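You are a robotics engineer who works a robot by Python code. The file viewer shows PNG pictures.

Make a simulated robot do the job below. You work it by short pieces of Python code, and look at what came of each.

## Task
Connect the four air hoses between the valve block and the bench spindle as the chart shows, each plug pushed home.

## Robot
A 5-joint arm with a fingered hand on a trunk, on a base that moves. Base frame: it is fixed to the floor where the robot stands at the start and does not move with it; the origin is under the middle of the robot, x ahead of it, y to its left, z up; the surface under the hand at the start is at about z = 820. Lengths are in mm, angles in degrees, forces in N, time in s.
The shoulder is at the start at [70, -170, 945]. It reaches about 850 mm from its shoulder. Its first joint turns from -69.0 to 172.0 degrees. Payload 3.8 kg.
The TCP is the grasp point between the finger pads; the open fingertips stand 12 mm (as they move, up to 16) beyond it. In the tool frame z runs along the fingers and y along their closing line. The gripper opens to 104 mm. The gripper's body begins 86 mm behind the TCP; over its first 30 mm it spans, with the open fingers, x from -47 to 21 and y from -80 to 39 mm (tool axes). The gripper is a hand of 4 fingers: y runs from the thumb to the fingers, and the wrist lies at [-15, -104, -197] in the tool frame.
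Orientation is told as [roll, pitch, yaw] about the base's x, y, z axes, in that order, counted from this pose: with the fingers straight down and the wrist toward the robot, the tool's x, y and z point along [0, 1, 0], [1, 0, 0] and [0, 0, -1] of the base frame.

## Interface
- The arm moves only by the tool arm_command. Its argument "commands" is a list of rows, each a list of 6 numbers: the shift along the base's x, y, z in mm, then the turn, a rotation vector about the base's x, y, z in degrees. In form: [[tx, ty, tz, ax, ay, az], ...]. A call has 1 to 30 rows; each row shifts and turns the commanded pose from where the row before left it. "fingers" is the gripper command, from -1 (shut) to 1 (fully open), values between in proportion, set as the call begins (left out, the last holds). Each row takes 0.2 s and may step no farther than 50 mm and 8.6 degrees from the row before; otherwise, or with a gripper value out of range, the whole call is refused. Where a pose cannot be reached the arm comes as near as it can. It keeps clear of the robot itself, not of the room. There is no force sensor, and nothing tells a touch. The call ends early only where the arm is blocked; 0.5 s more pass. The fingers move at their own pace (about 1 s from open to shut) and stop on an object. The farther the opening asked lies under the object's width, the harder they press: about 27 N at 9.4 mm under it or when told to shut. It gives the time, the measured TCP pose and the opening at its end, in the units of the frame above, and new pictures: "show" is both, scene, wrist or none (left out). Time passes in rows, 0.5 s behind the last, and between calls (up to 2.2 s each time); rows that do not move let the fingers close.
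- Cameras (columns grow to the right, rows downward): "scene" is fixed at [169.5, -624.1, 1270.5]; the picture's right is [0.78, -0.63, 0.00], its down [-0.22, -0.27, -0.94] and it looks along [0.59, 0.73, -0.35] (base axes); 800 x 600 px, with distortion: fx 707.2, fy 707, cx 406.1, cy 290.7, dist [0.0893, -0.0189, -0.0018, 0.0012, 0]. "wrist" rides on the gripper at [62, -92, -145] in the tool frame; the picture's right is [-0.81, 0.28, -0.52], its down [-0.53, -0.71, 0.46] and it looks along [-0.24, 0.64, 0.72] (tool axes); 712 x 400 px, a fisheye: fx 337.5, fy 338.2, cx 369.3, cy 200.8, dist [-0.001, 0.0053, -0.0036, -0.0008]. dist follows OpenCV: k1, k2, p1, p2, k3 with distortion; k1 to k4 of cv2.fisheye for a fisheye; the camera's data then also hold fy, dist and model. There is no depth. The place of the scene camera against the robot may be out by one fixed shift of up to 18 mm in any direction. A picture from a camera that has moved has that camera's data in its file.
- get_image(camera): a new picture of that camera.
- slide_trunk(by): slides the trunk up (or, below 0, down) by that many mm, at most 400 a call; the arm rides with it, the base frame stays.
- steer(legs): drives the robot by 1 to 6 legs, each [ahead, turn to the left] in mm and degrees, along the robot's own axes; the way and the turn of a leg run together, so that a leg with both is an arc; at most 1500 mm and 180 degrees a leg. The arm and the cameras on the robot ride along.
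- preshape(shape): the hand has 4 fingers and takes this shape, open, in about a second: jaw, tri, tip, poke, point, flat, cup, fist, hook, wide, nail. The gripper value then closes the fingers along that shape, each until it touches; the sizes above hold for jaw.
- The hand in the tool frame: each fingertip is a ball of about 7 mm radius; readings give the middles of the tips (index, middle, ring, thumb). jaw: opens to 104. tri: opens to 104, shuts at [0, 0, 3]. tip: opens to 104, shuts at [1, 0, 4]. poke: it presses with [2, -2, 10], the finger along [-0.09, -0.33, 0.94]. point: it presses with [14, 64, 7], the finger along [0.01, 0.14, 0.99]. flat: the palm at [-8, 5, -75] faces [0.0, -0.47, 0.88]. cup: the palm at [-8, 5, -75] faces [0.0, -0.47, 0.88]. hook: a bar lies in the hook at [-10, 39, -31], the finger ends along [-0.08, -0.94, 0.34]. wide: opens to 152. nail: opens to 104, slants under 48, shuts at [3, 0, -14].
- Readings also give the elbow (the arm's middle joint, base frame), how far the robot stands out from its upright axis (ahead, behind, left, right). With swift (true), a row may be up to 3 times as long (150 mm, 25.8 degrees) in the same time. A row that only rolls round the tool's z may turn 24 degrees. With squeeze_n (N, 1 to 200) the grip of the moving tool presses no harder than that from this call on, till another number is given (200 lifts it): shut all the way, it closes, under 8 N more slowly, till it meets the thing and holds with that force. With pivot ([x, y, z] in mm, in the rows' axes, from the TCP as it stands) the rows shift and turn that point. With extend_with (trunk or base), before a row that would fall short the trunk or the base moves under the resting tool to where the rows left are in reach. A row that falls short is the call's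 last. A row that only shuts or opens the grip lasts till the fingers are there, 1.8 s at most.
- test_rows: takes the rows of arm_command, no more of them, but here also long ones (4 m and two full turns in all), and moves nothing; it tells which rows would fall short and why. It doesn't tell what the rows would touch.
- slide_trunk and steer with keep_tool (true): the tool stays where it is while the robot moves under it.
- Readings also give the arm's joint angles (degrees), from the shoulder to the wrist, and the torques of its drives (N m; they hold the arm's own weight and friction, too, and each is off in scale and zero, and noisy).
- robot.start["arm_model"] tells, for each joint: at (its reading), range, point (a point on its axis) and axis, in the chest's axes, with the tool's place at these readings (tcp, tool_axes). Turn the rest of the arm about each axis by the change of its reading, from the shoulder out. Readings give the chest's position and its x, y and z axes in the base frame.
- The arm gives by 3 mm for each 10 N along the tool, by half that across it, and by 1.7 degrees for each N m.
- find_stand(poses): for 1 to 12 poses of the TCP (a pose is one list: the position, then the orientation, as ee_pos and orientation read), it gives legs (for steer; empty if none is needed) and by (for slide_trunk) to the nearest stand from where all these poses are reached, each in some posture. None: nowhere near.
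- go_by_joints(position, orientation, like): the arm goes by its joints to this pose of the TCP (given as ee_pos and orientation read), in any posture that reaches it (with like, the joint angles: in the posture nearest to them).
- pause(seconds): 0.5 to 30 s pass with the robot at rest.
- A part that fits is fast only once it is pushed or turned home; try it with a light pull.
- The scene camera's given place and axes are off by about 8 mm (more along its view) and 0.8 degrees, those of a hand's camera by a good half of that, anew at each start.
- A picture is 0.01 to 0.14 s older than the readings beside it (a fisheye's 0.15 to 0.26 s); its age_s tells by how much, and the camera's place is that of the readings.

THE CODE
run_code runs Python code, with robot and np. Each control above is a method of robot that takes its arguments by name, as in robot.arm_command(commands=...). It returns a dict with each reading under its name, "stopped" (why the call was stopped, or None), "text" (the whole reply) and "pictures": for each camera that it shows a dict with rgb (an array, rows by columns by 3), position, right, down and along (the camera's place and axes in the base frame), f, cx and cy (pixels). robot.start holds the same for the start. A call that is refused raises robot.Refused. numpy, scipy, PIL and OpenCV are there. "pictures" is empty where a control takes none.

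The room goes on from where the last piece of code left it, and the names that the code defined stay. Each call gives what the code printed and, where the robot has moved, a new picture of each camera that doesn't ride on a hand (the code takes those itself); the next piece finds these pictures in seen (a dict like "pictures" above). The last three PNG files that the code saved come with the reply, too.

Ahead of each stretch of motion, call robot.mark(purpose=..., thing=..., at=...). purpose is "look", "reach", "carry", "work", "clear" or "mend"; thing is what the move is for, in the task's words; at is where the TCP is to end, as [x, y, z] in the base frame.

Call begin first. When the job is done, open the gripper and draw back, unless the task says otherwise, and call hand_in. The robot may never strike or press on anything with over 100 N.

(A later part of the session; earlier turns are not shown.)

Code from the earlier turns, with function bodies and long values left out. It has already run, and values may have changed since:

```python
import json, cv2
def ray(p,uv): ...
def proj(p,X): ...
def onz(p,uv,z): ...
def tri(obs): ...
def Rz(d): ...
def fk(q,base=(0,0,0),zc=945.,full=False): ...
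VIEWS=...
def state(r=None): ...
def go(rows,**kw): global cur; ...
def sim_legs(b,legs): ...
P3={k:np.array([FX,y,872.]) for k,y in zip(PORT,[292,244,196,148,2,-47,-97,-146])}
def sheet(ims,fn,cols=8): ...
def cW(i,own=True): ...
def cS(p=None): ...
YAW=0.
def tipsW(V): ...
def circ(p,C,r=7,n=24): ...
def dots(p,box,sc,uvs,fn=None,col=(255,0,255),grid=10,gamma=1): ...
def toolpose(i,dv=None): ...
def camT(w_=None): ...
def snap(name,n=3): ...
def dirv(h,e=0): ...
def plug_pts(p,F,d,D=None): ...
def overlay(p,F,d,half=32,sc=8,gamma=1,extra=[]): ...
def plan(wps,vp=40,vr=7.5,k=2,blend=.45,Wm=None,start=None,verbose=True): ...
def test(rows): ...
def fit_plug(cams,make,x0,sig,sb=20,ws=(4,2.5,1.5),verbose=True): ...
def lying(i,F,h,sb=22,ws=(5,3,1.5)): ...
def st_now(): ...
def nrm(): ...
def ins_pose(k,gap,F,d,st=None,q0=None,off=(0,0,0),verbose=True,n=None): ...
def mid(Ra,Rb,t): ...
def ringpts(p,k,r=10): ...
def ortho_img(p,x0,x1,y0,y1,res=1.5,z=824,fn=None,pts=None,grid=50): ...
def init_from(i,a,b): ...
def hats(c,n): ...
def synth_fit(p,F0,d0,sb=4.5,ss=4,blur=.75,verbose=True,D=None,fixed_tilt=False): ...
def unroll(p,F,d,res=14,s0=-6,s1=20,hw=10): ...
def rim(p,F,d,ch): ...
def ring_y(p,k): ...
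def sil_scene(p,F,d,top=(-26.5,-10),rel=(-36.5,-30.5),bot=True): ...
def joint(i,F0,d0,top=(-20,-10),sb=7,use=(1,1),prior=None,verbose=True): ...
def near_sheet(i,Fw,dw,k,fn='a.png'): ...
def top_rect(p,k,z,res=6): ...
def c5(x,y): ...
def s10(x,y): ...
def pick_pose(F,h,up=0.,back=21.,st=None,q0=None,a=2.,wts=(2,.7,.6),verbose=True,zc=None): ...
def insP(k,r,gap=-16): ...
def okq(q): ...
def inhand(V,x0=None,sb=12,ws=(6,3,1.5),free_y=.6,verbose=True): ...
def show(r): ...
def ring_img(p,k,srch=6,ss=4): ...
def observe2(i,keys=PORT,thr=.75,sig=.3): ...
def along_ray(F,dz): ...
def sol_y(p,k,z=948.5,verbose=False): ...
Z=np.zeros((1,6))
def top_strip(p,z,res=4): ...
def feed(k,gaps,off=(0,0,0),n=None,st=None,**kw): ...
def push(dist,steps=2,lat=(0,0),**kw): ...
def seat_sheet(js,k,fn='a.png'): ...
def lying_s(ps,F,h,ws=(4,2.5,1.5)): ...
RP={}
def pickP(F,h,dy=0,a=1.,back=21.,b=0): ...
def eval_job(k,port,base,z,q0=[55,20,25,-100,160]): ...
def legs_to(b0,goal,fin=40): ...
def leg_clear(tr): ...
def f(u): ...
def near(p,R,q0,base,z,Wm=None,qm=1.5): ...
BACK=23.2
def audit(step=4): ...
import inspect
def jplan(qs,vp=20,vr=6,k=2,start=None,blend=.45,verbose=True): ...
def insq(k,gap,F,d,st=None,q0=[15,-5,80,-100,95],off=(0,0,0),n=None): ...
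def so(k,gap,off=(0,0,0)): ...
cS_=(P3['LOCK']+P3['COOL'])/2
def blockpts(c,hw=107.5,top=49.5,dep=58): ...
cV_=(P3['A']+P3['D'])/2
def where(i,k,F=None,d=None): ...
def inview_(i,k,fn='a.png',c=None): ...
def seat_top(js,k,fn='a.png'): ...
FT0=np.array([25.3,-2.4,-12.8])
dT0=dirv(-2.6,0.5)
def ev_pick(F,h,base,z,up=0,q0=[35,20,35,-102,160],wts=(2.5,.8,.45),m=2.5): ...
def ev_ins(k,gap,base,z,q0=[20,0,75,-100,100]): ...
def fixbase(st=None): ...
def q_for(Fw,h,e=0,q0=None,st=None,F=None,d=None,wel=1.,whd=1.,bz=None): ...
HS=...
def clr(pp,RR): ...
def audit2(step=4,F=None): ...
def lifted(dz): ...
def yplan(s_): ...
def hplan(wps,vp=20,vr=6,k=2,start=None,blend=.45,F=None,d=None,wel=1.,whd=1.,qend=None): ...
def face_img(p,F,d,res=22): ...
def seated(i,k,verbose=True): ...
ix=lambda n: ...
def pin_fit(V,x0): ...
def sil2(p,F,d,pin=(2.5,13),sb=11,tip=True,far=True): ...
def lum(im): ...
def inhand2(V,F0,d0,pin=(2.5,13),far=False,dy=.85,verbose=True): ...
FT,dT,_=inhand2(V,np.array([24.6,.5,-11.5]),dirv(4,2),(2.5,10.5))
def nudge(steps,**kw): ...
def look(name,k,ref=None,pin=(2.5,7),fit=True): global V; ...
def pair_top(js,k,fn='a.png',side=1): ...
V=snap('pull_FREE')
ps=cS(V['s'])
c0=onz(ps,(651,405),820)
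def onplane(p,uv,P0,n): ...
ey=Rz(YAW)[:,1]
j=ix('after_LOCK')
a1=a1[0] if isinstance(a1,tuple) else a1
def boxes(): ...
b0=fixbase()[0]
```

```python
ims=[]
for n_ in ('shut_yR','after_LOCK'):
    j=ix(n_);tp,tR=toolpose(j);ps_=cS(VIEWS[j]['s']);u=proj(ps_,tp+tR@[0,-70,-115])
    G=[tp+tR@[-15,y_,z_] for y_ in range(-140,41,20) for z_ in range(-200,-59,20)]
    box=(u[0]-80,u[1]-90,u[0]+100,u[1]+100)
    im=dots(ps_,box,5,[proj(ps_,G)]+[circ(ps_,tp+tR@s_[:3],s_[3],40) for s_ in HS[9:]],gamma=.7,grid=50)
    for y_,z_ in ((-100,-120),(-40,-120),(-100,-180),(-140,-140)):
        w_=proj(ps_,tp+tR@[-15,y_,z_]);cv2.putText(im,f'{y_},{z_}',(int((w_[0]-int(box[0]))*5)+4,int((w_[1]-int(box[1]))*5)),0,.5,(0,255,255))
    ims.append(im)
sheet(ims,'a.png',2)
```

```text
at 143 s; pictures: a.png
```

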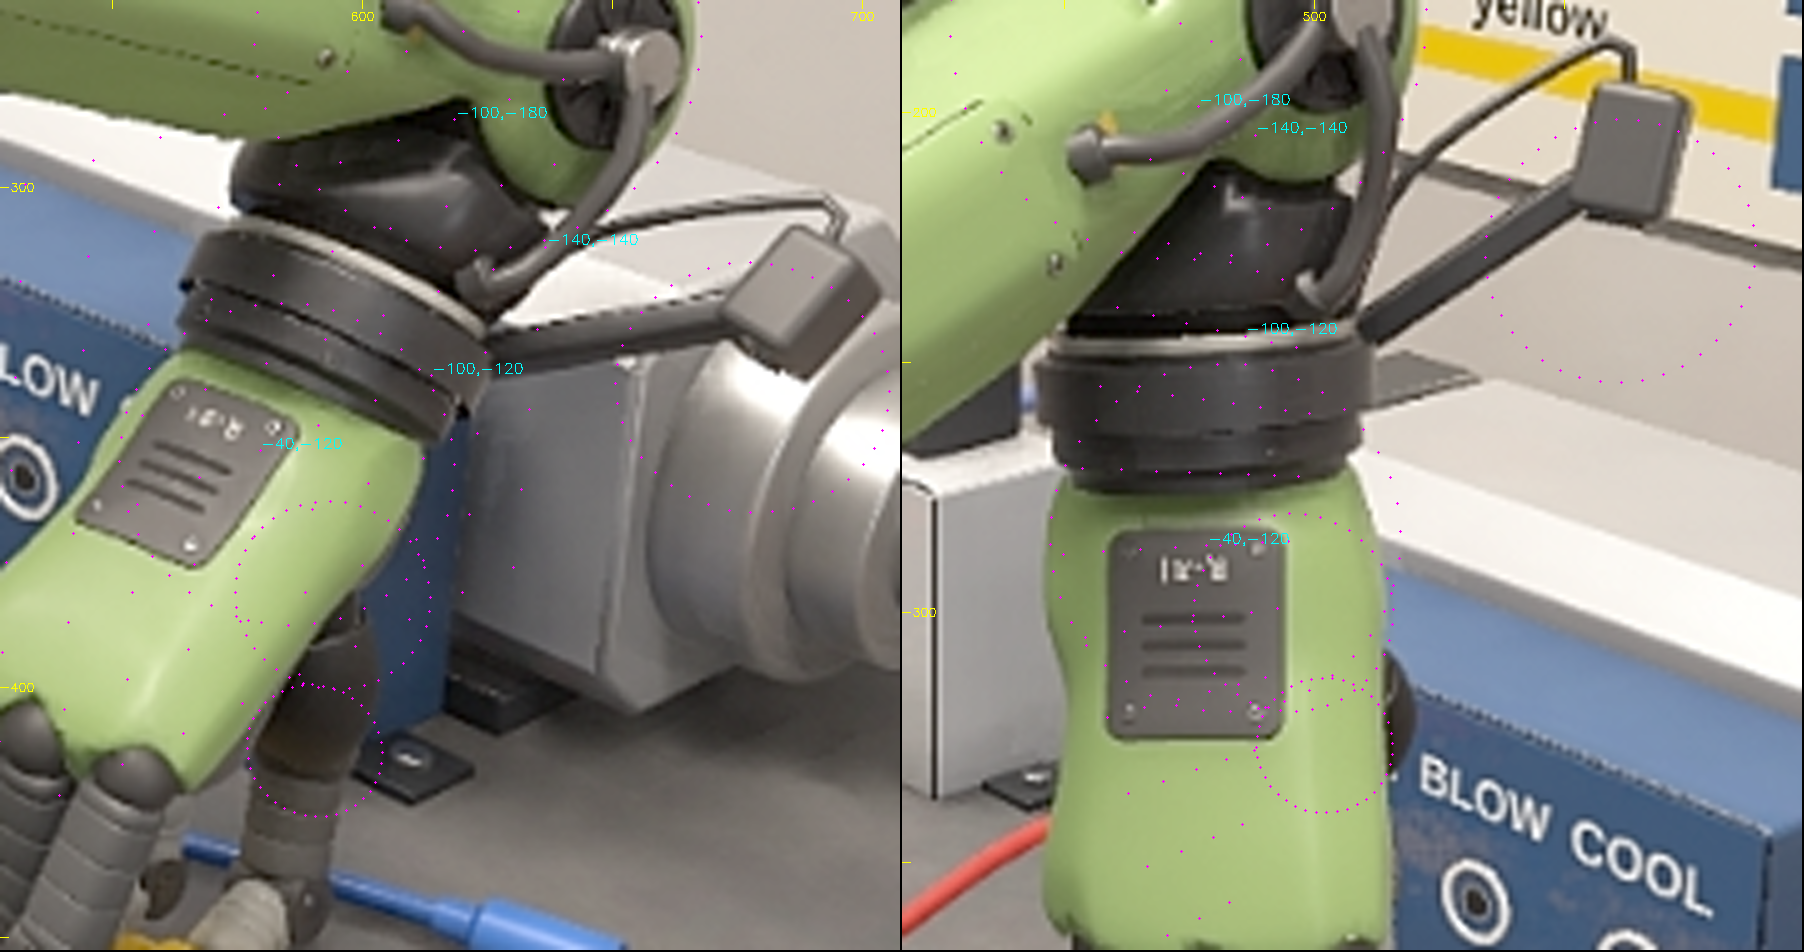

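```python
ax=np.array([0,.47,.883]);W0=np.array([-15,-104,-197.]);e1=np.array([1.,0,0]);e2=np.cross(ax,e1)
ring=lambda s,r,n=40:np.array([W0+s*ax+r*(np.cos(t)*e1+np.sin(t)*e2) for t in np.linspace(0,2*np.pi,n,endpoint=False)])
ims=[]
for n_ in ('shut_yR','after_LOCK'):
    j=ix(n_);tp,tR=toolpose(j);ps_=cS(VIEWS[j]['s']);u=proj(ps_,tp+tR@[0,-70,-135])
    ims.append(dots(ps_,(u[0]-60,u[1]-60,u[0]+90,u[1]+70),6,[proj(ps_,tp+ring(s,r,60)@tR.T) for s,r in ((58,34),(84,32))]+[circ(ps_,tp+tR@[65,-100,-154],18,40)],gamma=.7,grid=50))
sheet(ims,'a.png',2)
HS=np.vstack([HS[:11],[(-13,-40,-104,30)],np.c_[ring(60,30,12),np.full(12,5)],np.c_[ring(80,28,12),np.full(12,5)],[(-15,-104,-197,42),(65,-100,-154,20),(35,-88,-145,8)]])
b=(b0[0]+25*np.cos(np.radians(11)),b0[1]+25*np.sin(np.radians(11)),11);a=ev_pick(*RP['b'],b,1322);pp,RR=fk(a[2],b,1322);print(a,clr(pp,RR))
X=pp+ring(84,32,24)@RR.T;print(X[np.argsort(-X[:,0])[:8]].round())
```

```text
(np.float64(0.5814164535300579), array([ 0.18, -0.31,  0.59]), array([  45.23,   23.94,   23.7 , -104.85,  152.66])) (-3, 'spin', 33)
[[ 860. -223.  923.]
 [ 859. -231.  924.]
 [ 858. -215.  922.]
 [ 857. -239.  927.]
 [ 855. -207.  922.]
 [ 853. -245.  930.]
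 [ 850. -200.  924.]
 [ 847. -250.  934.]]
at 143 s; pictures: a.png
```

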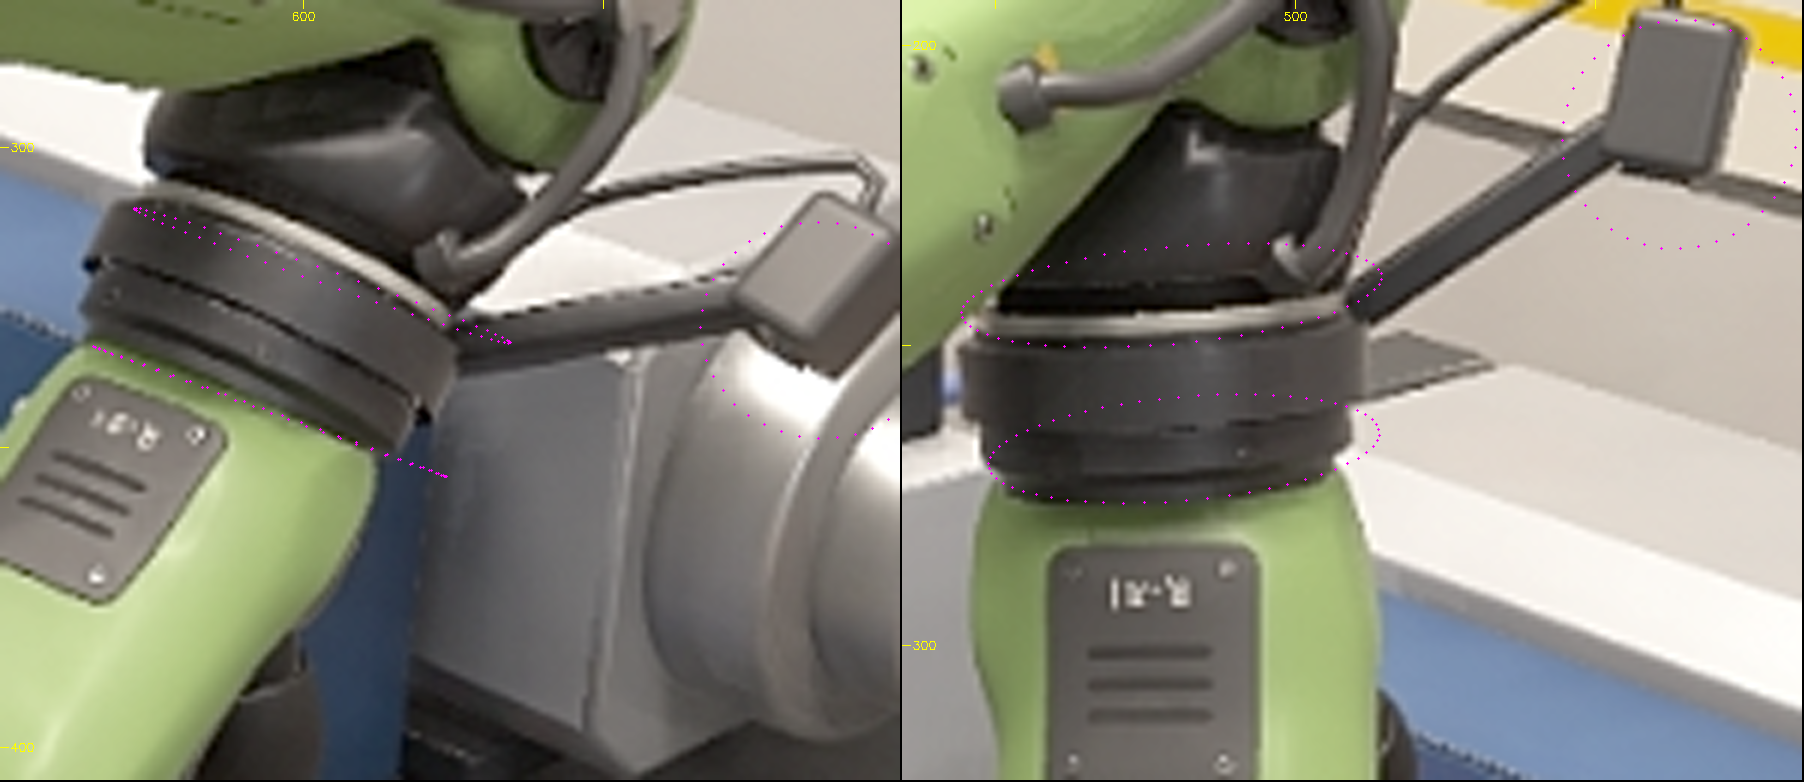

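```python
HS=np.vstack([HS[:12],np.c_[ring(58,29,12)+7*e2,np.full(12,4)],np.c_[ring(80,27,12)+7*e2,np.full(12,4)],[(-15,-104,-197,42),(65,-100,-154,20),(35,-88,-145,8)]])
for a_,b_ in (((437,270),(497,67)),((592,193),(658,22)),((466,366),(515,130))):
    print(tri([(cW(ix('pre_rR')),np.array(a_)/2-.25),(cW(ix('after_LOCK')),np.array(b_)/2-.25)]))
legB=[[26,11]];bB=tuple(sim_legs(b0,legB)[-1]);print(bB,leg_clear(sim_legs(b0,legB)));zB=1323
a=ev_pick(*RP['b'],bB,zB);print(a,clr(*fk(a[2],bB,zB)));aH=ev_pick(*RP['b'],bB,zB,16,q0=a[2]);print(aH);qH=aH[2]
for t in np.linspace(0,1,5):
    bb=sim_legs(b0,[[26*t+1e-6,11*t]])[-1];pp,RR=fk(qH,bb,1381);print(pp.round(),clr(pp,RR))
```

```text
(array([ 657.27, -417.61,  799.07]), [1.1717949830500618, 1.1717949830500598])
(array([ 567.88, -418.89,  795.55]), [0.36291987245738605, 0.36291987245731466])
(array([ 656.66, -394.31,  768.23]), [0.7663415712890553, 0.7663415712888935])
(np.float64(252.37572979942), np.float64(92.42991554899365), np.float64(10.994270422067796)) 11.448964488736753
(np.float64(0.16366564718720944), array([ 0.04, -0.1 ,  0.2 ]), array([  44.08,   23.68,   25.79, -105.82,  152.81])) (5, 'spin', 33)
(np.float64(1.0687904441180522), array([-0.17,  0.81, -1.64]), array([  39.91,   24.02,   36.78, -112.3 ,  151.9 ]))
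[ 672. -352.  888.] (145, 'n1', 32)
[ 699. -330.  888.] (113, 'n1', 10)
[ 725. -306.  888.] (82, 'n1', 10)
[ 750. -282.  888.] (56, 'n1', 9)
[ 774. -256.  888.] (26, 'spin', 9)
at 143 s; pictures: none, as the robot has not moved
```

```python
p0_,R0_,q_,b_,z_=state();Fw=p0_+R0_@FT
q1=q_for(Fw-26*R0_[:,2]-6*nrm(),YAW-2,-2)
q2=q_for(Fw+[-45,-85,45],-20,0,q0=q1,wel=.3,whd=.3)
q3=q_for(np.array([705,-280,900.]),-62,0,q0=q2,wel=.3,whd=.3)
rows=jplan([q1,q2,q3,qH],vp=38,vr=8);audit2(5);test(rows)
```

```text
q_for [ 22.6   1.1  77.8 -98.2  90.5] err [ 0.  0. -0.  0. -0.]
q_for [  15.8    7.    92.4 -106.1  105.7] err [ 0. -0. -0.  0. -0.]
q_for [  19.4   17.5   79.6 -113.   140.9] err [ 0.  -0.  -0.   0.1  0.5]
rows 15
[770. -41. 860.] pin [810. -49. 871.] head -3 el -2 roll 37 [ 24.  -0.  72. -93.  91.] low 837 (7, 'spb', 7)
[768. -46. 867.] pin [808. -54. 877.] head -3 el -2 roll 37 [ 23.   0.  74. -95.  91.] low 844 (9, 'spb', 7)
[765. -52. 875.] pin [806. -60. 885.] head -3 el -2 roll 36 [ 23.   1.  76. -97.  91.] low 852 (12, 'spb', 7)
[758. -67. 884.] pin [798. -77. 894.] head -6 el -2 roll 35 [ 22.   2.  80. -99.  93.] low 862 (22, 'spb', 7)
[751. -82. 888.] pin [790. -94. 899.] head -10 el -2 roll 34 [  20.    3.   83. -101.   96.] low 868 (34, 'spb', 7)
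[ 740. -103.  895.] pin [ 778. -118.  907.] head -15 el -1 roll 32 [  18.    5.   88. -104.  101.] low 876 (46, 'spb', 3)
[ 722. -157.  895.] pin [ 755. -181.  907.] head -31 el -2 roll 28 [  17.   10.   89. -108.  115.] low 880 (53, 'spb', 3)
[ 718. -177.  892.] pin [ 749. -205.  903.] head -38 el -2 roll 25 [  17.   12.   87. -109.  121.] low 878 (53, 'spb', 3)
[ 710. -215.  887.] pin [ 735. -247.  900.] head -49 el -1 roll 21 [  18.   14.   83. -111.  130.] low 877 (55, 'spb', 3)
[ 696. -298.  881.] pin [ 710. -336.  894.] head -71 el 1 roll 10 [  27.   20.   64. -113.  145.] low 879 (102, 'spb', 9)
[ 691. -322.  881.] pin [ 701. -361.  894.] head -77 el 0 roll 6 [  32.   21.   54. -113.  148.] low 882 (124, 'spb', 10)
[ 680. -342.  884.] pin [ 687. -382.  897.] head -83 el -0 roll 2 [  37.   23.   43. -112.  150.] low 889 (137, 'n1', 10)
[ 672. -352.  888.] pin [ 677. -392.  901.] head -87 el -0 roll -0 [  40.   24.   37. -112.  152.] low 894 (145, 'n1', 32)
every row is in reach
fingertips at the last pose, as now bent (base frame): [[660.0, -360.0, 901.0], [671.0, -342.0, 946.0], [670.0, -325.0, 952.0], [684.0, -355.0, 903.0]]
at 143 s; pictures: scene
```

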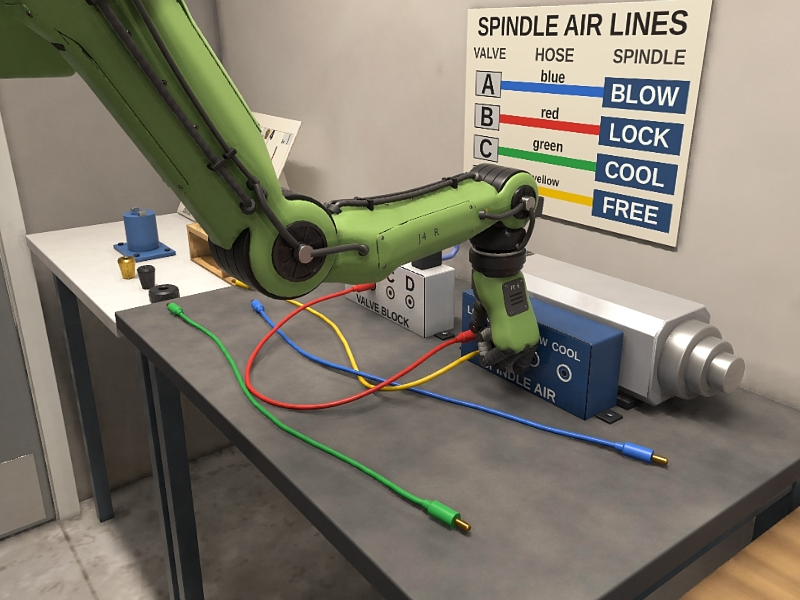

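```python
robot.mark(purpose='clear',thing='yellow hose plug in the FREE port',at=[722,-157,895])
r=go(np.vstack([[[0]*6],rows]),fingers=-1+2*25/104,squeeze_n=12)
assert r['stopped'] is None and r['ee_pos'][2]>880
robot.mark(purpose='reach',thing='blue hose, spindle-end plug',at=[774,-256,814])
cur=robot.steer(legs=legB);show(cur)
V=snap('hi_bR')
F2,h2_=lying(-1,*RP['b'],sb=24)
u=proj(cS(),P3['FREE'])
sheet([overlay(cW(-1),F2,dirv(h2_),half=70,sc=5),dots(cS(V['s']),(u[0]-55,u[1]-28,u[0]+15,u[1]+22),14,[plug_pts(cS(),P3[k],nrm()) for k in ('LOCK','FREE')],gamma=.7)],'a.png',2)
```

```text
t 147.7 stop None p [670.1, -350.8, 886.2] o [1.5, -0.4, -172.9] w 24.1 tips [[2.5, 20.3, -12.4], [1.5, -20.4, -15.8]] 
 q [  40.2   24.    36.1 -112.1  151.8] tau [12.28  6.85  4.86 -0.79 -0.09] chest [225.5, 90.0, 1380.7] base [224.3, 92.4, -0.1]
 NOTE ["joints allow a turn about the tool's z of: [0.0, 0.0]"]
t 149.1 stop None p [771.0, -258.3, 884.9] o [1.8, -0.4, -161.9] w 24.1 tips [[2.5, 20.3, -12.4], [1.5, -20.4, -15.8]] 
 q [  39.7   24.    37.  -112.4  151.9] tau [12.91  6.74  4.68 -0.73 -0.11] chest [253.3, 93.4, 1380.8] base [252.7, 90.1, 10.8]
fit [ 783.47 -280.44  -72.3 ] rms px 0.36
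at 149 s; pictures: scene, a.png
```

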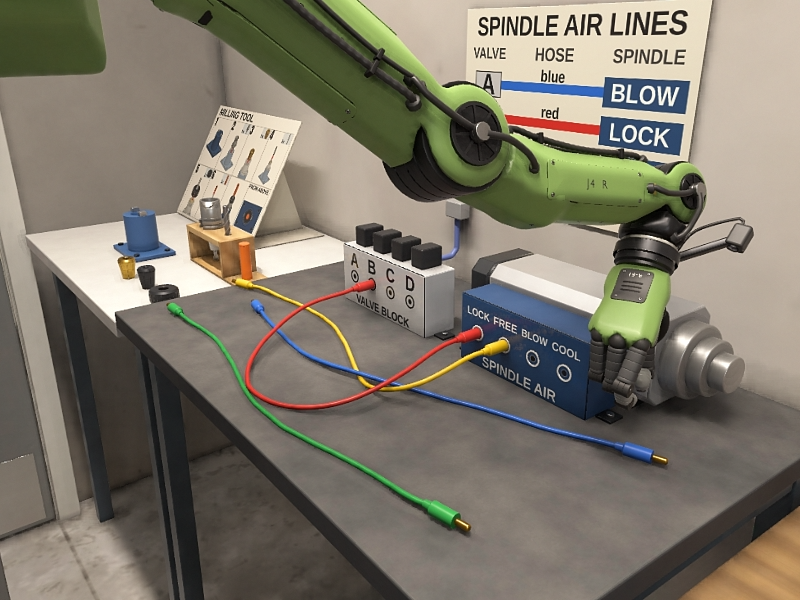

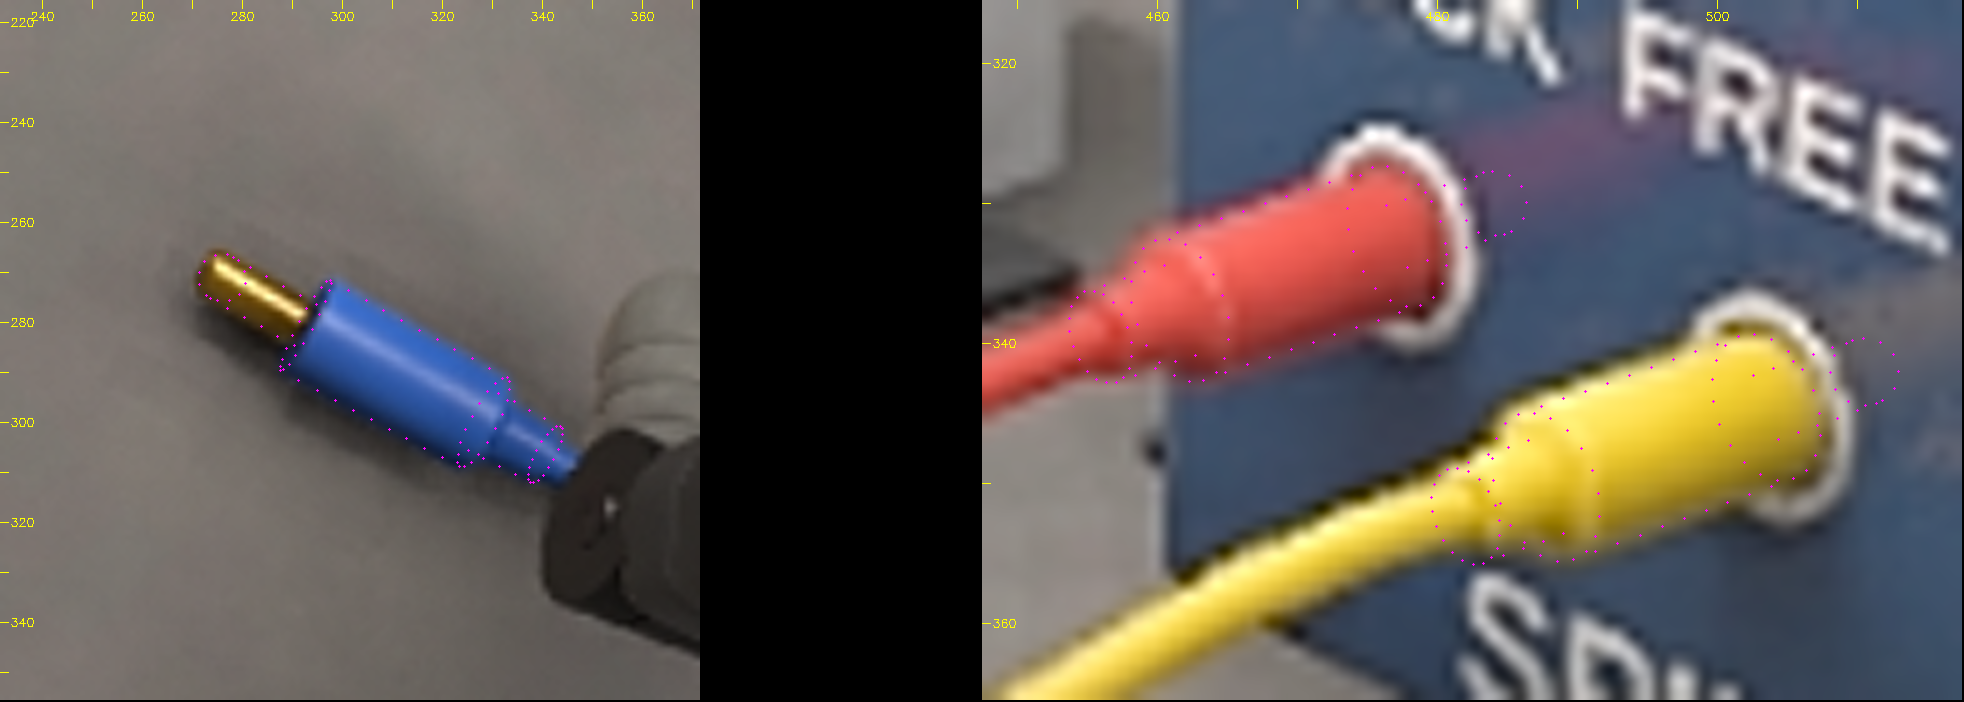

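```python
p0_,R0_=st_now()[:2];print([clr(p0_-[0,0,dz],R0_) for dz in (30,55,71)])
cur=robot.slide_trunk(by=-55);show(cur)
V=snap('pre_bR')
F2,h2_=lying(-1,F2,h2_)
tp,tR=toolpose(-1);ps_=cS(V['s'])
sheet([overlay(cW(-1),F2,dirv(h2_),half=70,sc=5),dots(ps_,(600,260,740,400),5,[proj(ps_,tp+(ring(s,r,40)+7*e2)@tR.T) for s,r in ((58,33),(84,31))],gamma=.7,grid=50)],'a.png',2)
side=dirv(h2_-90)
pp,RR=pick_pose(F2+1.5*side,h2_,-0.5,back=BACK,a=1,q0=a[2],wts=(2.5,.8,.45),st=st_now())
rows=plan([(pp,RR)],vp=8,k=1,start=st_now());audit2();print(rows);test(rows)
```

```text
[(19, 'spin', 10), (16, 'spin', 10), (8, 'spin', 33)]
t 150.4 stop None p [770.9, -258.4, 832.6] o [1.7, -0.1, -162.0] w 24.1 tips [[2.5, 20.3, -12.4], [1.5, -20.4, -15.8]] 
 q [  39.9   23.9   36.2 -111.8  151.9] tau [12.13  6.4   4.47 -0.61 -0.09] chest [252.1, 92.5, 1327.5] base [252.7, 90.1, 10.8]
fit [ 780.98 -279.92  -71.72] rms px 0.435
pick pose [ 770.3  -256.93  813.68] pos err 0.01 rot err (roll,tilt,yaw) [ 0.18 -0.42  0.96] q [  43.16   23.45   26.62 -105.48  151.99]
rows 4 max err [0.   0.07] end err [0.   0.04] q end [  43.23   23.46   26.35 -105.24  151.97] qmin [  39.9    23.46   26.35 -111.8   151.9 ] qmax [  43.23   23.9    36.2  -105.24  151.98]
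[ 771. -258.  832.] pin [ 783. -297.  845.] head -76 el -0 roll -0 [  40.   24.   36. -112.  152.] low 838 (16, 'spin', 10)
[ 771. -258.  827.] pin [ 783. -297.  839.] head -77 el -1 roll -0 [  41.   24.   34. -110.  152.] low 832 (16, 'spin', 10)
[ 771. -257.  821.] pin [ 782. -296.  833.] head -77 el -1 roll -0 [  42.   24.   31. -108.  152.] low 827 (12, 'spin', 33)
[ 770. -257.  815.] pin [ 782. -296.  827.] head -77 el -1 roll 0 [  43.   23.   27. -106.  152.] low 821 (9, 'spin', 33)
[ 770. -257.  814.] pin [ 782. -296.  826.] head -77 el -1 roll 0 [  43.   23.   26. -105.  152.] low 820 (8, 'spin', 33)
[[-0.12  0.16 -3.1   0.17  0.02 -0.12]
 [-0.25  0.32 -6.2   0.38  0.   -0.24]
 [-0.25  0.32 -6.2   0.42 -0.06 -0.26]
 [-0.12  0.16 -3.1   0.23 -0.06 -0.14]]
every row is in reach
fingertips at the last pose, as now bent (base frame): [[751.0, -265.0, 826.0], [771.0, -248.0, 860.0], [769.0, -230.0, 868.0], [790.0, -253.0, 828.0]]
at 150 s; pictures: scene, a.png
```

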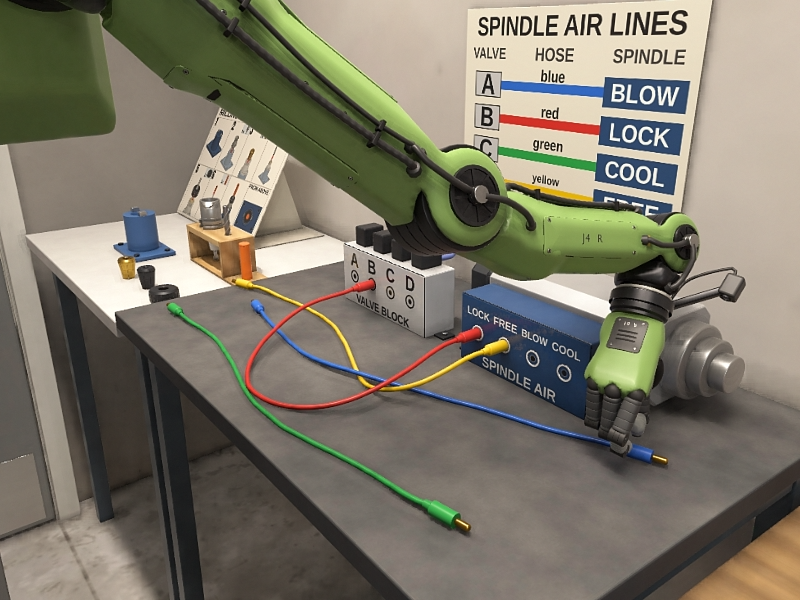

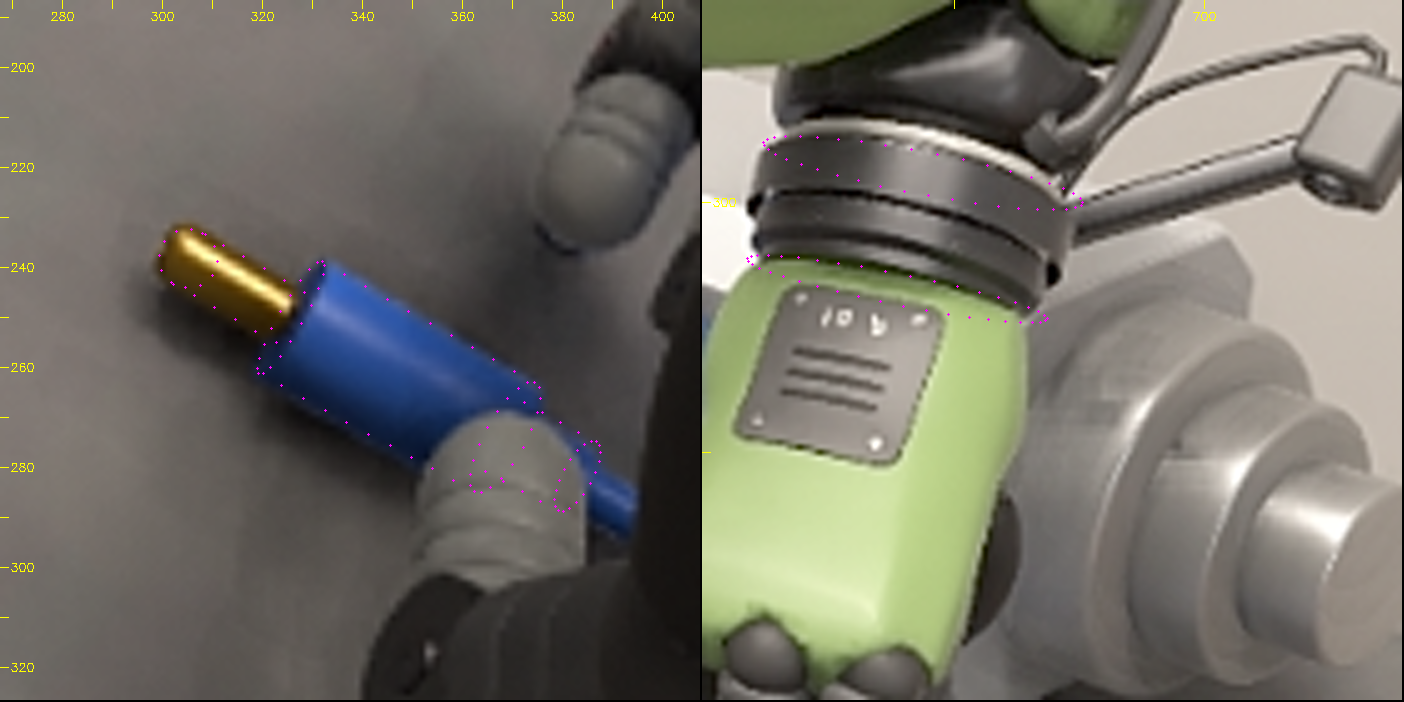

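```python
F2=np.array([782.1,-280.0,827]);h2_=-72.2
pp,RR=pick_pose(F2+1.0*side,h2_,0.3,back=BACK,a=1,q0=a[2],wts=(2.5,.8,.45),st=st_now())
rows=plan([(pp,RR)],vp=8,k=1,start=st_now())
r=go(np.vstack([rows,Z]))
V=snap('at_bR');print(tipsW(V))
F3,h3=lying(-1,F2,h2_);tp,tR=toolpose(-1);Ft=tR.T@(F3-tp);print(F3,h3,'in tool',Ft,tR.T@dirv(h3))
ims=[overlay(cW(-1),F3,dirv(h3),half=70,sc=5)]
if abs(Ft[1]+1.5)<3.5 and 23<Ft[0]<27.5 and tipsW(V)[[0,3],2].max()<830 and Ft[2]<-12.3:
    r=go([[0]*6]*2,fingers=-1,squeeze_n=5)
    V=snap('shut_bR');x,F,d,p=inhand(V,[Ft[0],-2,-13.5,-2,0]);print(F,d);ims.append(overlay(p,F,d,half=70,sc=5))
sheet(ims,'a.png',2)
```

```text
pick pose [ 772.12 -256.73  814.48] pos err 0.02 rot err (roll,tilt,yaw) [ 0.31 -0.51  1.2 ] q [  44.44   23.48   24.41 -104.56  152.38]
rows 4 max err [0.   0.11] end err [0.   0.04] q end [  44.51   23.49   24.13 -104.32  152.36] qmin [  39.9    23.49   24.13 -111.8   151.9 ] qmax [  44.51   23.9    36.2  -104.32  152.36]
t 151.8 stop None p [771.8, -258.4, 814.0] o [0.6, 0.4, -163.4] w 24.1 tips [[1.9, 18.8, -13.3], [1.5, -20.4, -15.8]] 
 q [  44.2   23.5   24.6 -104.4  152.4] tau [13.09  6.83  4.39 -0.61 -0.14] chest [252.3, 92.5, 1327.5] base [252.7, 90.1, 10.8]
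 NOTE ["joints allow a turn about the tool's z of: [0.0, 0.0]"]
[[ 754.48 -264.92  826.27]
 [ 772.98 -249.54  860.05]
 [ 771.22 -231.61  868.3 ]
 [ 791.9  -253.32  829.09]]
fit [ 782.88 -281.59  -71.75] rms px 0.435
[ 782.88 -281.59  827.  ] -71.74607666241816 in tool [ 25.99  -3.66 -13.59] [ 1.   -0.03  0.01]
t 153.1 stop None p [772.1, -256.5, 812.9] o [0.6, 0.5, -163.4] w 11.1 tips [[2.7, 11.2, -14.3], [2.7, -15.4, -15.4]] 
 q [  44.3   23.5   24.3 -104.1  152.5] tau [12.96  6.08  4.6  -0.68 -0.12] chest [252.2, 92.5, 1327.5] base [252.7, 90.1, 10.8]
 NOTE ["joints allow a turn about the tool's z of: [0.0, 0.0]"]
fit [ 27.73  -6.64 -22.34  -6.06  -5.8 ] rms px 0.4
[ 27.73  -9.3  -24.89] [ 0.99 -0.11 -0.1 ]
at 153 s; pictures: scene, a.png
```

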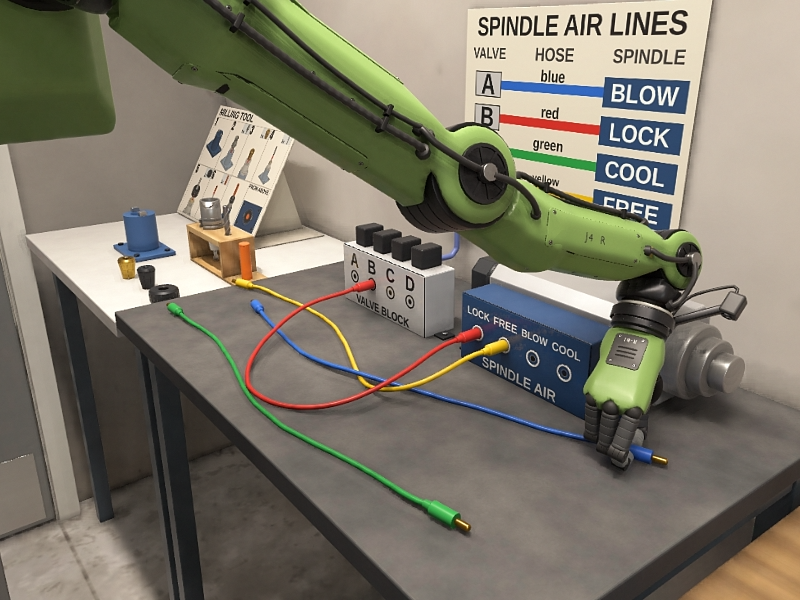

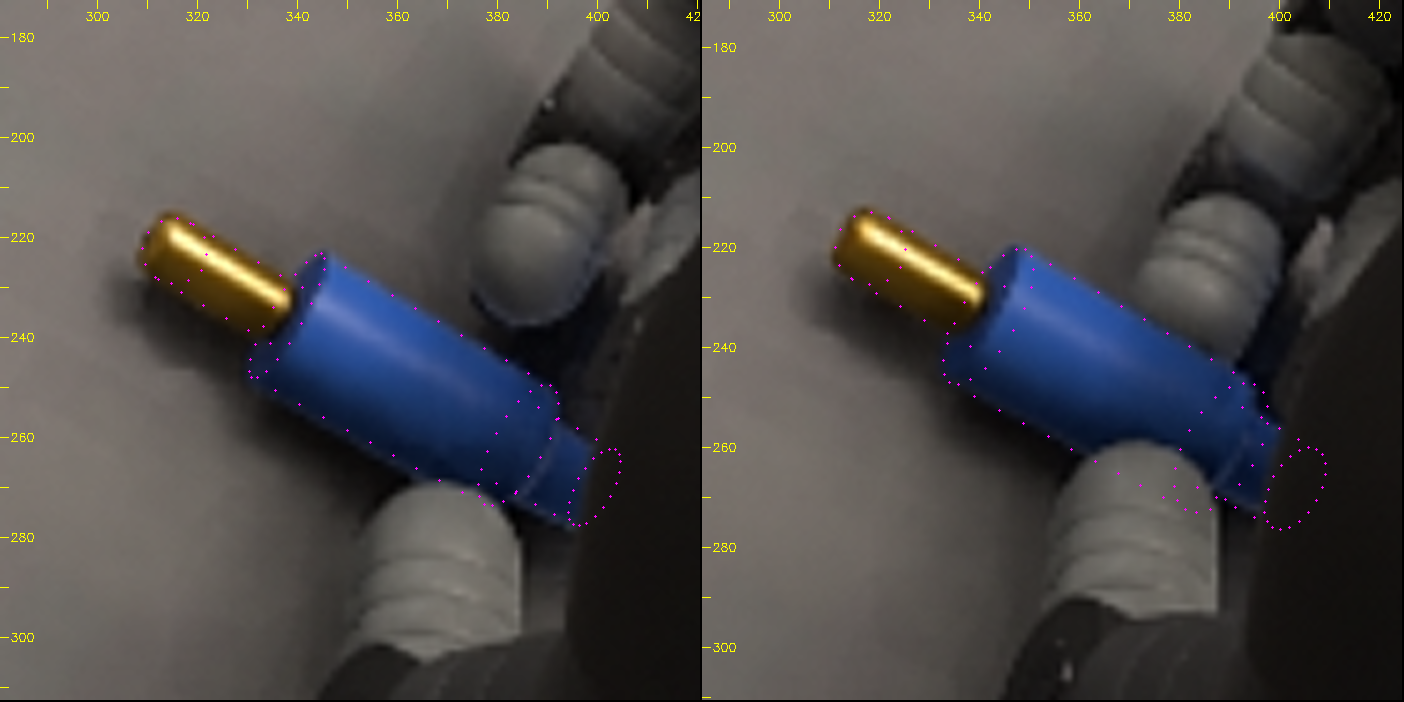

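```python
FT=FT0.copy();dT=dirv(-1,.5)
robot.mark(purpose='carry',thing='blue hose plug to the BLOW port',at=[775,-95,858])
r=go([[0,0,0,0,0,0]],squeeze_n=12)
cur=robot.slide_trunk(by=45);show(cur)
V=snap('lift_bR');p=dict(camT(),rgb=V['p']['rgb']);sheet([overlay(p,FT,dT,half=70,sc=5)],'a.png',1)
qe=insq('BLOW',26,FT,dT,q0=[8,15,95,-105,103])
rows=hplan([(np.array([738,-255,876.]),-62,1),(np.array([700,-165,886.]),-26,1),(so('BLOW',62,(0,-14,9)),YAW-3,0),(so('BLOW',26),YAW,0)],start=st_now(),wel=.3,whd=.4,qend=qe,vp=18);audit2(3);test(rows)
```

```text
t 153.8 stop None p [771.9, -256.4, 813.0] o [0.6, 0.4, -163.4] w 8.8 tips [[5.2, 10.5, -14.4], [2.7, -15.4, -15.4]] 
 q [  44.3   23.5   24.4 -104.3  152.5] tau [12.69  6.4   4.62 -0.57 -0.11] chest [252.2, 92.5, 1327.5] base [252.7, 90.1, 10.8]
 NOTE ["joints allow a turn about the tool's z of: [0.0, 0.0]"]
t 154.9 stop None p [772.4, -257.5, 858.1] o [0.7, 0.3, -163.3] w 8.6 tips [[5.2, 10.5, -14.4], [2.7, -15.4, -15.4]] 
 q [  44.1   23.5   25.  -104.8  152.5] tau [13.17  7.15  4.82 -0.81 -0.15] chest [251.9, 92.4, 1370.3] base [252.7, 90.1, 10.8]
insq BLOW 26 [   7.12   13.71   95.28 -105.25  101.03] err 0.0
rows 19 max err [ 0.13  2.09 10.39] end [0. 0. 0.] jump 16.2
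[ 772. -257.  858.] pin [ 786. -296.  871.] head -72 el 0 roll 0 [  44.   23.   25. -105.  153.] low 864 (20, 'spin', 10)
[ 763. -253.  859.] pin [ 779. -291.  872.] head -70 el 0 roll -1 [  40.   23.   34. -110.  152.] low 864 (26, 'spin', 10)
[ 754. -249.  860.] pin [ 771. -286.  873.] head -69 el 1 roll -1 [  36.   23.   41. -113.  151.] low 865 (27, 'spb', 10)
[ 747. -246.  857.] pin [ 764. -281.  876.] head -65 el 9 roll 6 [  22.   23.   65. -113.  156.] low 858 (20, 'spb', 10)
[ 730. -234.  858.] pin [ 749. -266.  879.] head -59 el 11 roll 10 [  13.   23.   79. -113.  154.] low 857 (28, 'spb', 9)
[ 716. -216.  861.] pin [ 739. -247.  881.] head -52 el 10 roll 12 [   8.   22.   88. -113.  149.] low 858 (43, 'spb', 9)
[ 708. -202.  863.] pin [ 734. -231.  883.] head -46 el 9 roll 13 [   6.   22.   93. -113.  145.] low 859 (55, 'spb', 9)
[ 699. -188.  865.] pin [ 728. -214.  884.] head -40 el 8 roll 14 [   3.   21.   97. -113.  140.] low 861 (66, 'spb', 3)
[ 691. -174.  868.] pin [ 723. -198.  885.] head -34 el 6 roll 15 [   1.   20.  100. -113.  135.] low 862 (78, 'spb', 3)
[ 683. -153.  870.] pin [ 719. -172.  886.] head -25 el 3 roll 16 [   0.   19.  104. -113.  126.] low 864 (90, 'spb', 3)
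[ 685. -132.  870.] pin [ 724. -146.  883.] head -16 el 1 roll 18 [   1.   17.  104. -113.  117.] low 862 (93, 'spb', 9)
[ 686. -128.  869.] pin [ 725. -141.  882.] head -14 el 0 roll 18 [   1.   17.  104. -112.  115.] low 861 (92, 'spb', 9)
[ 688. -124.  869.] pin [ 727. -136.  882.] head -13 el 0 roll 19 [   1.   17.  104. -112.  113.] low 860 (92, 'spb', 9)
[ 689. -121.  868.] pin [ 729. -131.  881.] head -11 el 0 roll 19 [   1.   16.  104. -111.  112.] low 859 (92, 'spb', 9)
[ 697. -109.  866.] pin [ 737. -116.  879.] head -6 el 0 roll 21 [   2.   15.  103. -109.  106.] low 855 (84, 'spb', 7)
[ 710. -101.  862.] pin [ 751. -106.  875.] head -3 el -0 roll 22 [   4.   15.  100. -107.  103.] low 851 (68, 'spb', 7)
[715. -99. 861.] pin [ 756. -105.  874.] head -3 el -0 roll 22 [   5.   14.   99. -107.  103.] low 850 (63, 'spb', 7)
[719. -98. 860.] pin [ 760. -103.  873.] head -2 el -0 roll 23 [   5.   14.   98. -106.  102.] low 848 (58, 'spb', 7)
[724. -96. 859.] pin [ 765. -101.  872.] head -2 el -0 roll 23 [   6.   14.   97. -106.  102.] low 847 (53, 'spb', 7)
[728. -95. 858.] pin [769. -99. 870.] head -1 el -0 roll 23 [   7.   14.   96. -105.  101.] low 846 (48, 'spb', 7)
[730. -94. 857.] pin [771. -99. 870.] head -1 el 0 roll 23 [   7.   14.   95. -105.  101.] low 845 (46, 'spb', 7)
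every row is in reach
fingertips at the last pose, as now bent (base frame): [[734.0, -109.0, 867.0], [721.0, -113.0, 912.0], [704.0, -115.0, 920.0], [733.0, -87.0, 877.0]]
at 155 s; pictures: scene, a.png
```

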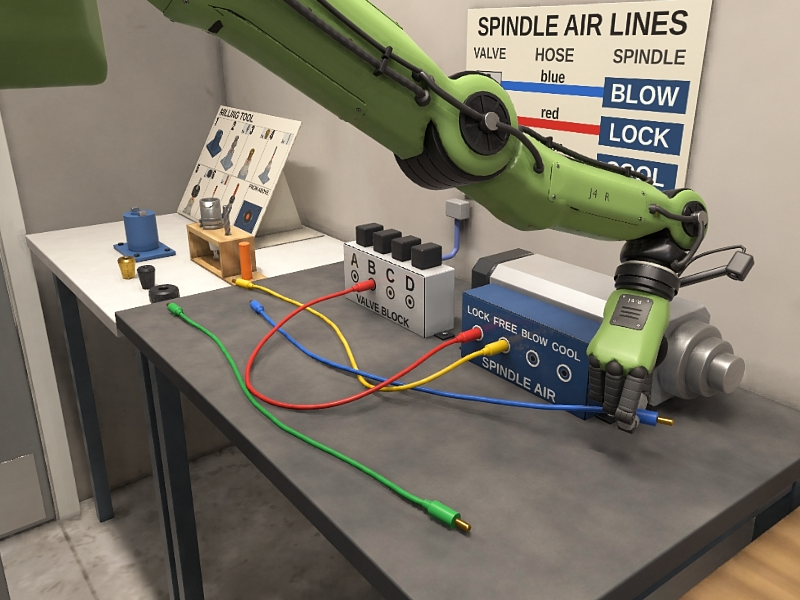

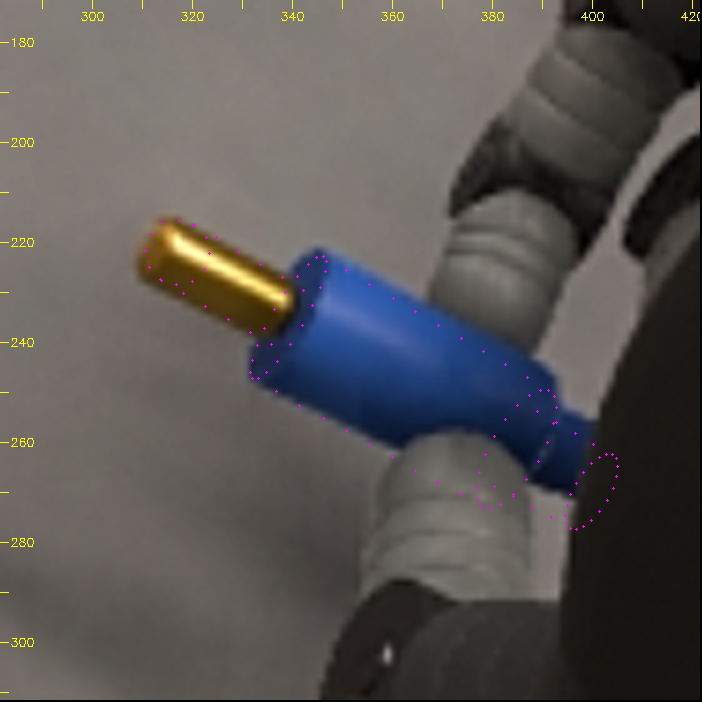

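```python
r=go(np.vstack([rows,Z]))
V=snap('so_BLOW');i=len(VIEWS)-1
x,F,d,p=inhand(V,[25.3,-2,-14,-2,0]);print(F,d)
Fq,dq,pq=inhand2(V,FT0,dT0,(2.5,13));where(-1,'BLOW',Fq,dq);print(rim(pq,Fq,dq,2))
print('ref',seated(-1,'FREE'),seated(-1,'LOCK'))
dots(cW(i),(100,120,430,400),4,[proj(cW(i),blockpts(cS_)),plug_pts(cW(i),P3['LOCK'],nrm()),plug_pts(cW(i),P3['FREE'],nrm()),plug_pts(pq,Fq,dq)],'b.png',grid=50,gamma=.8)
tp,tR=toolpose(i);Fw,dw=tp+tR@Fq,tR@dq;u=proj(cS(),Fw-10*dw).round()
b=dots(cS(V['s']),(u[0]-35,u[1]-25,u[0]+40,u[1]+25),14,[plug_pts(cS(),Fw,dw),proj(cS(),[Fw-s_*dw for s_ in range(38,70,2)]),ringpts(cS(),'BLOW')],gamma=.7)
sheet([b,face_img(pq,Fq,dq)],'a.png',2)
```

```text
t 159.4 stop None p [730.2, -94.9, 857.4] o [0.3, 23.2, -92.2] w 8.5 tips [[5.2, 10.5, -14.4], [4.9, -13.7, -15.1]] 
 q [   7.1   13.7   95.3 -105.2  100.9] tau [ 7.75  4.    5.65 -0.1  -0.1 ] chest [251.6, 92.5, 1370.3] base [252.7, 90.1, 10.8]
 NOTE ["joints allow a turn about the tool's z of: [0.0, -10.0]"]
fit [ 27.58  -1.4  -13.78  -3.31  -7.24] rms px 0.2
[ 27.58  -2.7  -16.65] [ 0.99 -0.06 -0.13]
so_BLOW [ 28.19  -2.29 -15.73  -3.81  -5.66   0.15   0.18   0.  ] th 18.8 pinch [0.   0.85 1.32] sd [0.44 0.56 0.8  1.3  1.79] rms 0.24
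face rel. port [-38.44  -1.15   2.35] pin [-22.56  -1.08   4.27] head 0.3 el 6.9
(np.float64(38.86613804616018), np.float64(2.4036371183331022), np.float64(18.843386239357343), np.float64(0.5301805837323568))
fit [ 0.42 -0.44 -0.22] rms px 0.345
fit [ 0.46 -0.54 -0.14] rms px 0.27
ref [ 0.42 -0.44 -0.22] [ 0.46 -0.54 -0.14]
at 160 s; pictures: scene, b.png
```

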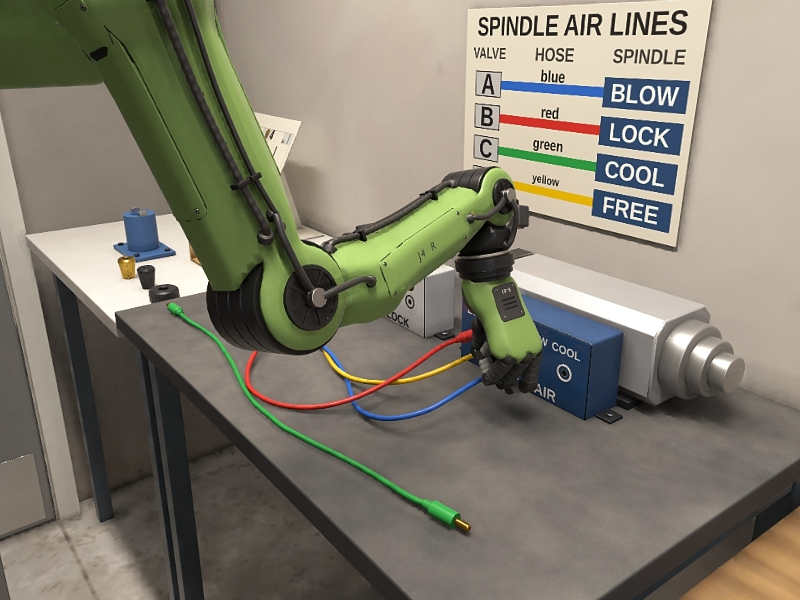

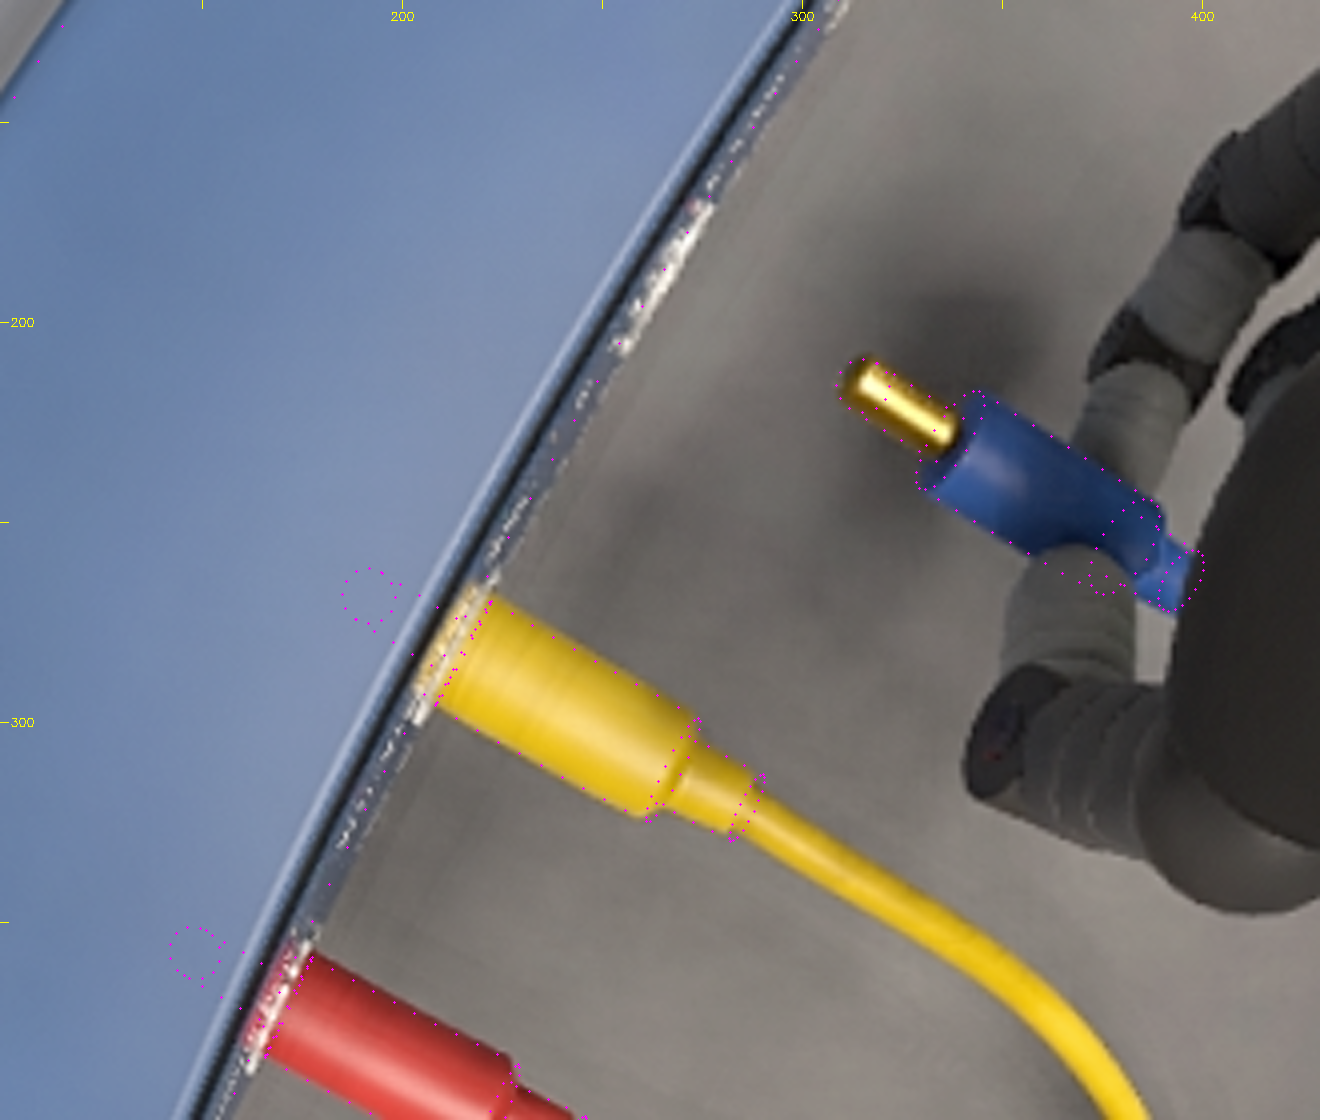

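```python
sheet([b,face_img(pq,Fq,dq)],'c.png',2)
im=(255*(pq['rgb']/255.)**.45).astype(np.uint8)
dots(dict(pq,rgb=im),(300,200,400,280),12,[plug_pts(pq,Fq,dq)],'d.png',grid=5);
```

```text
at 160 s; pictures: d.png
```

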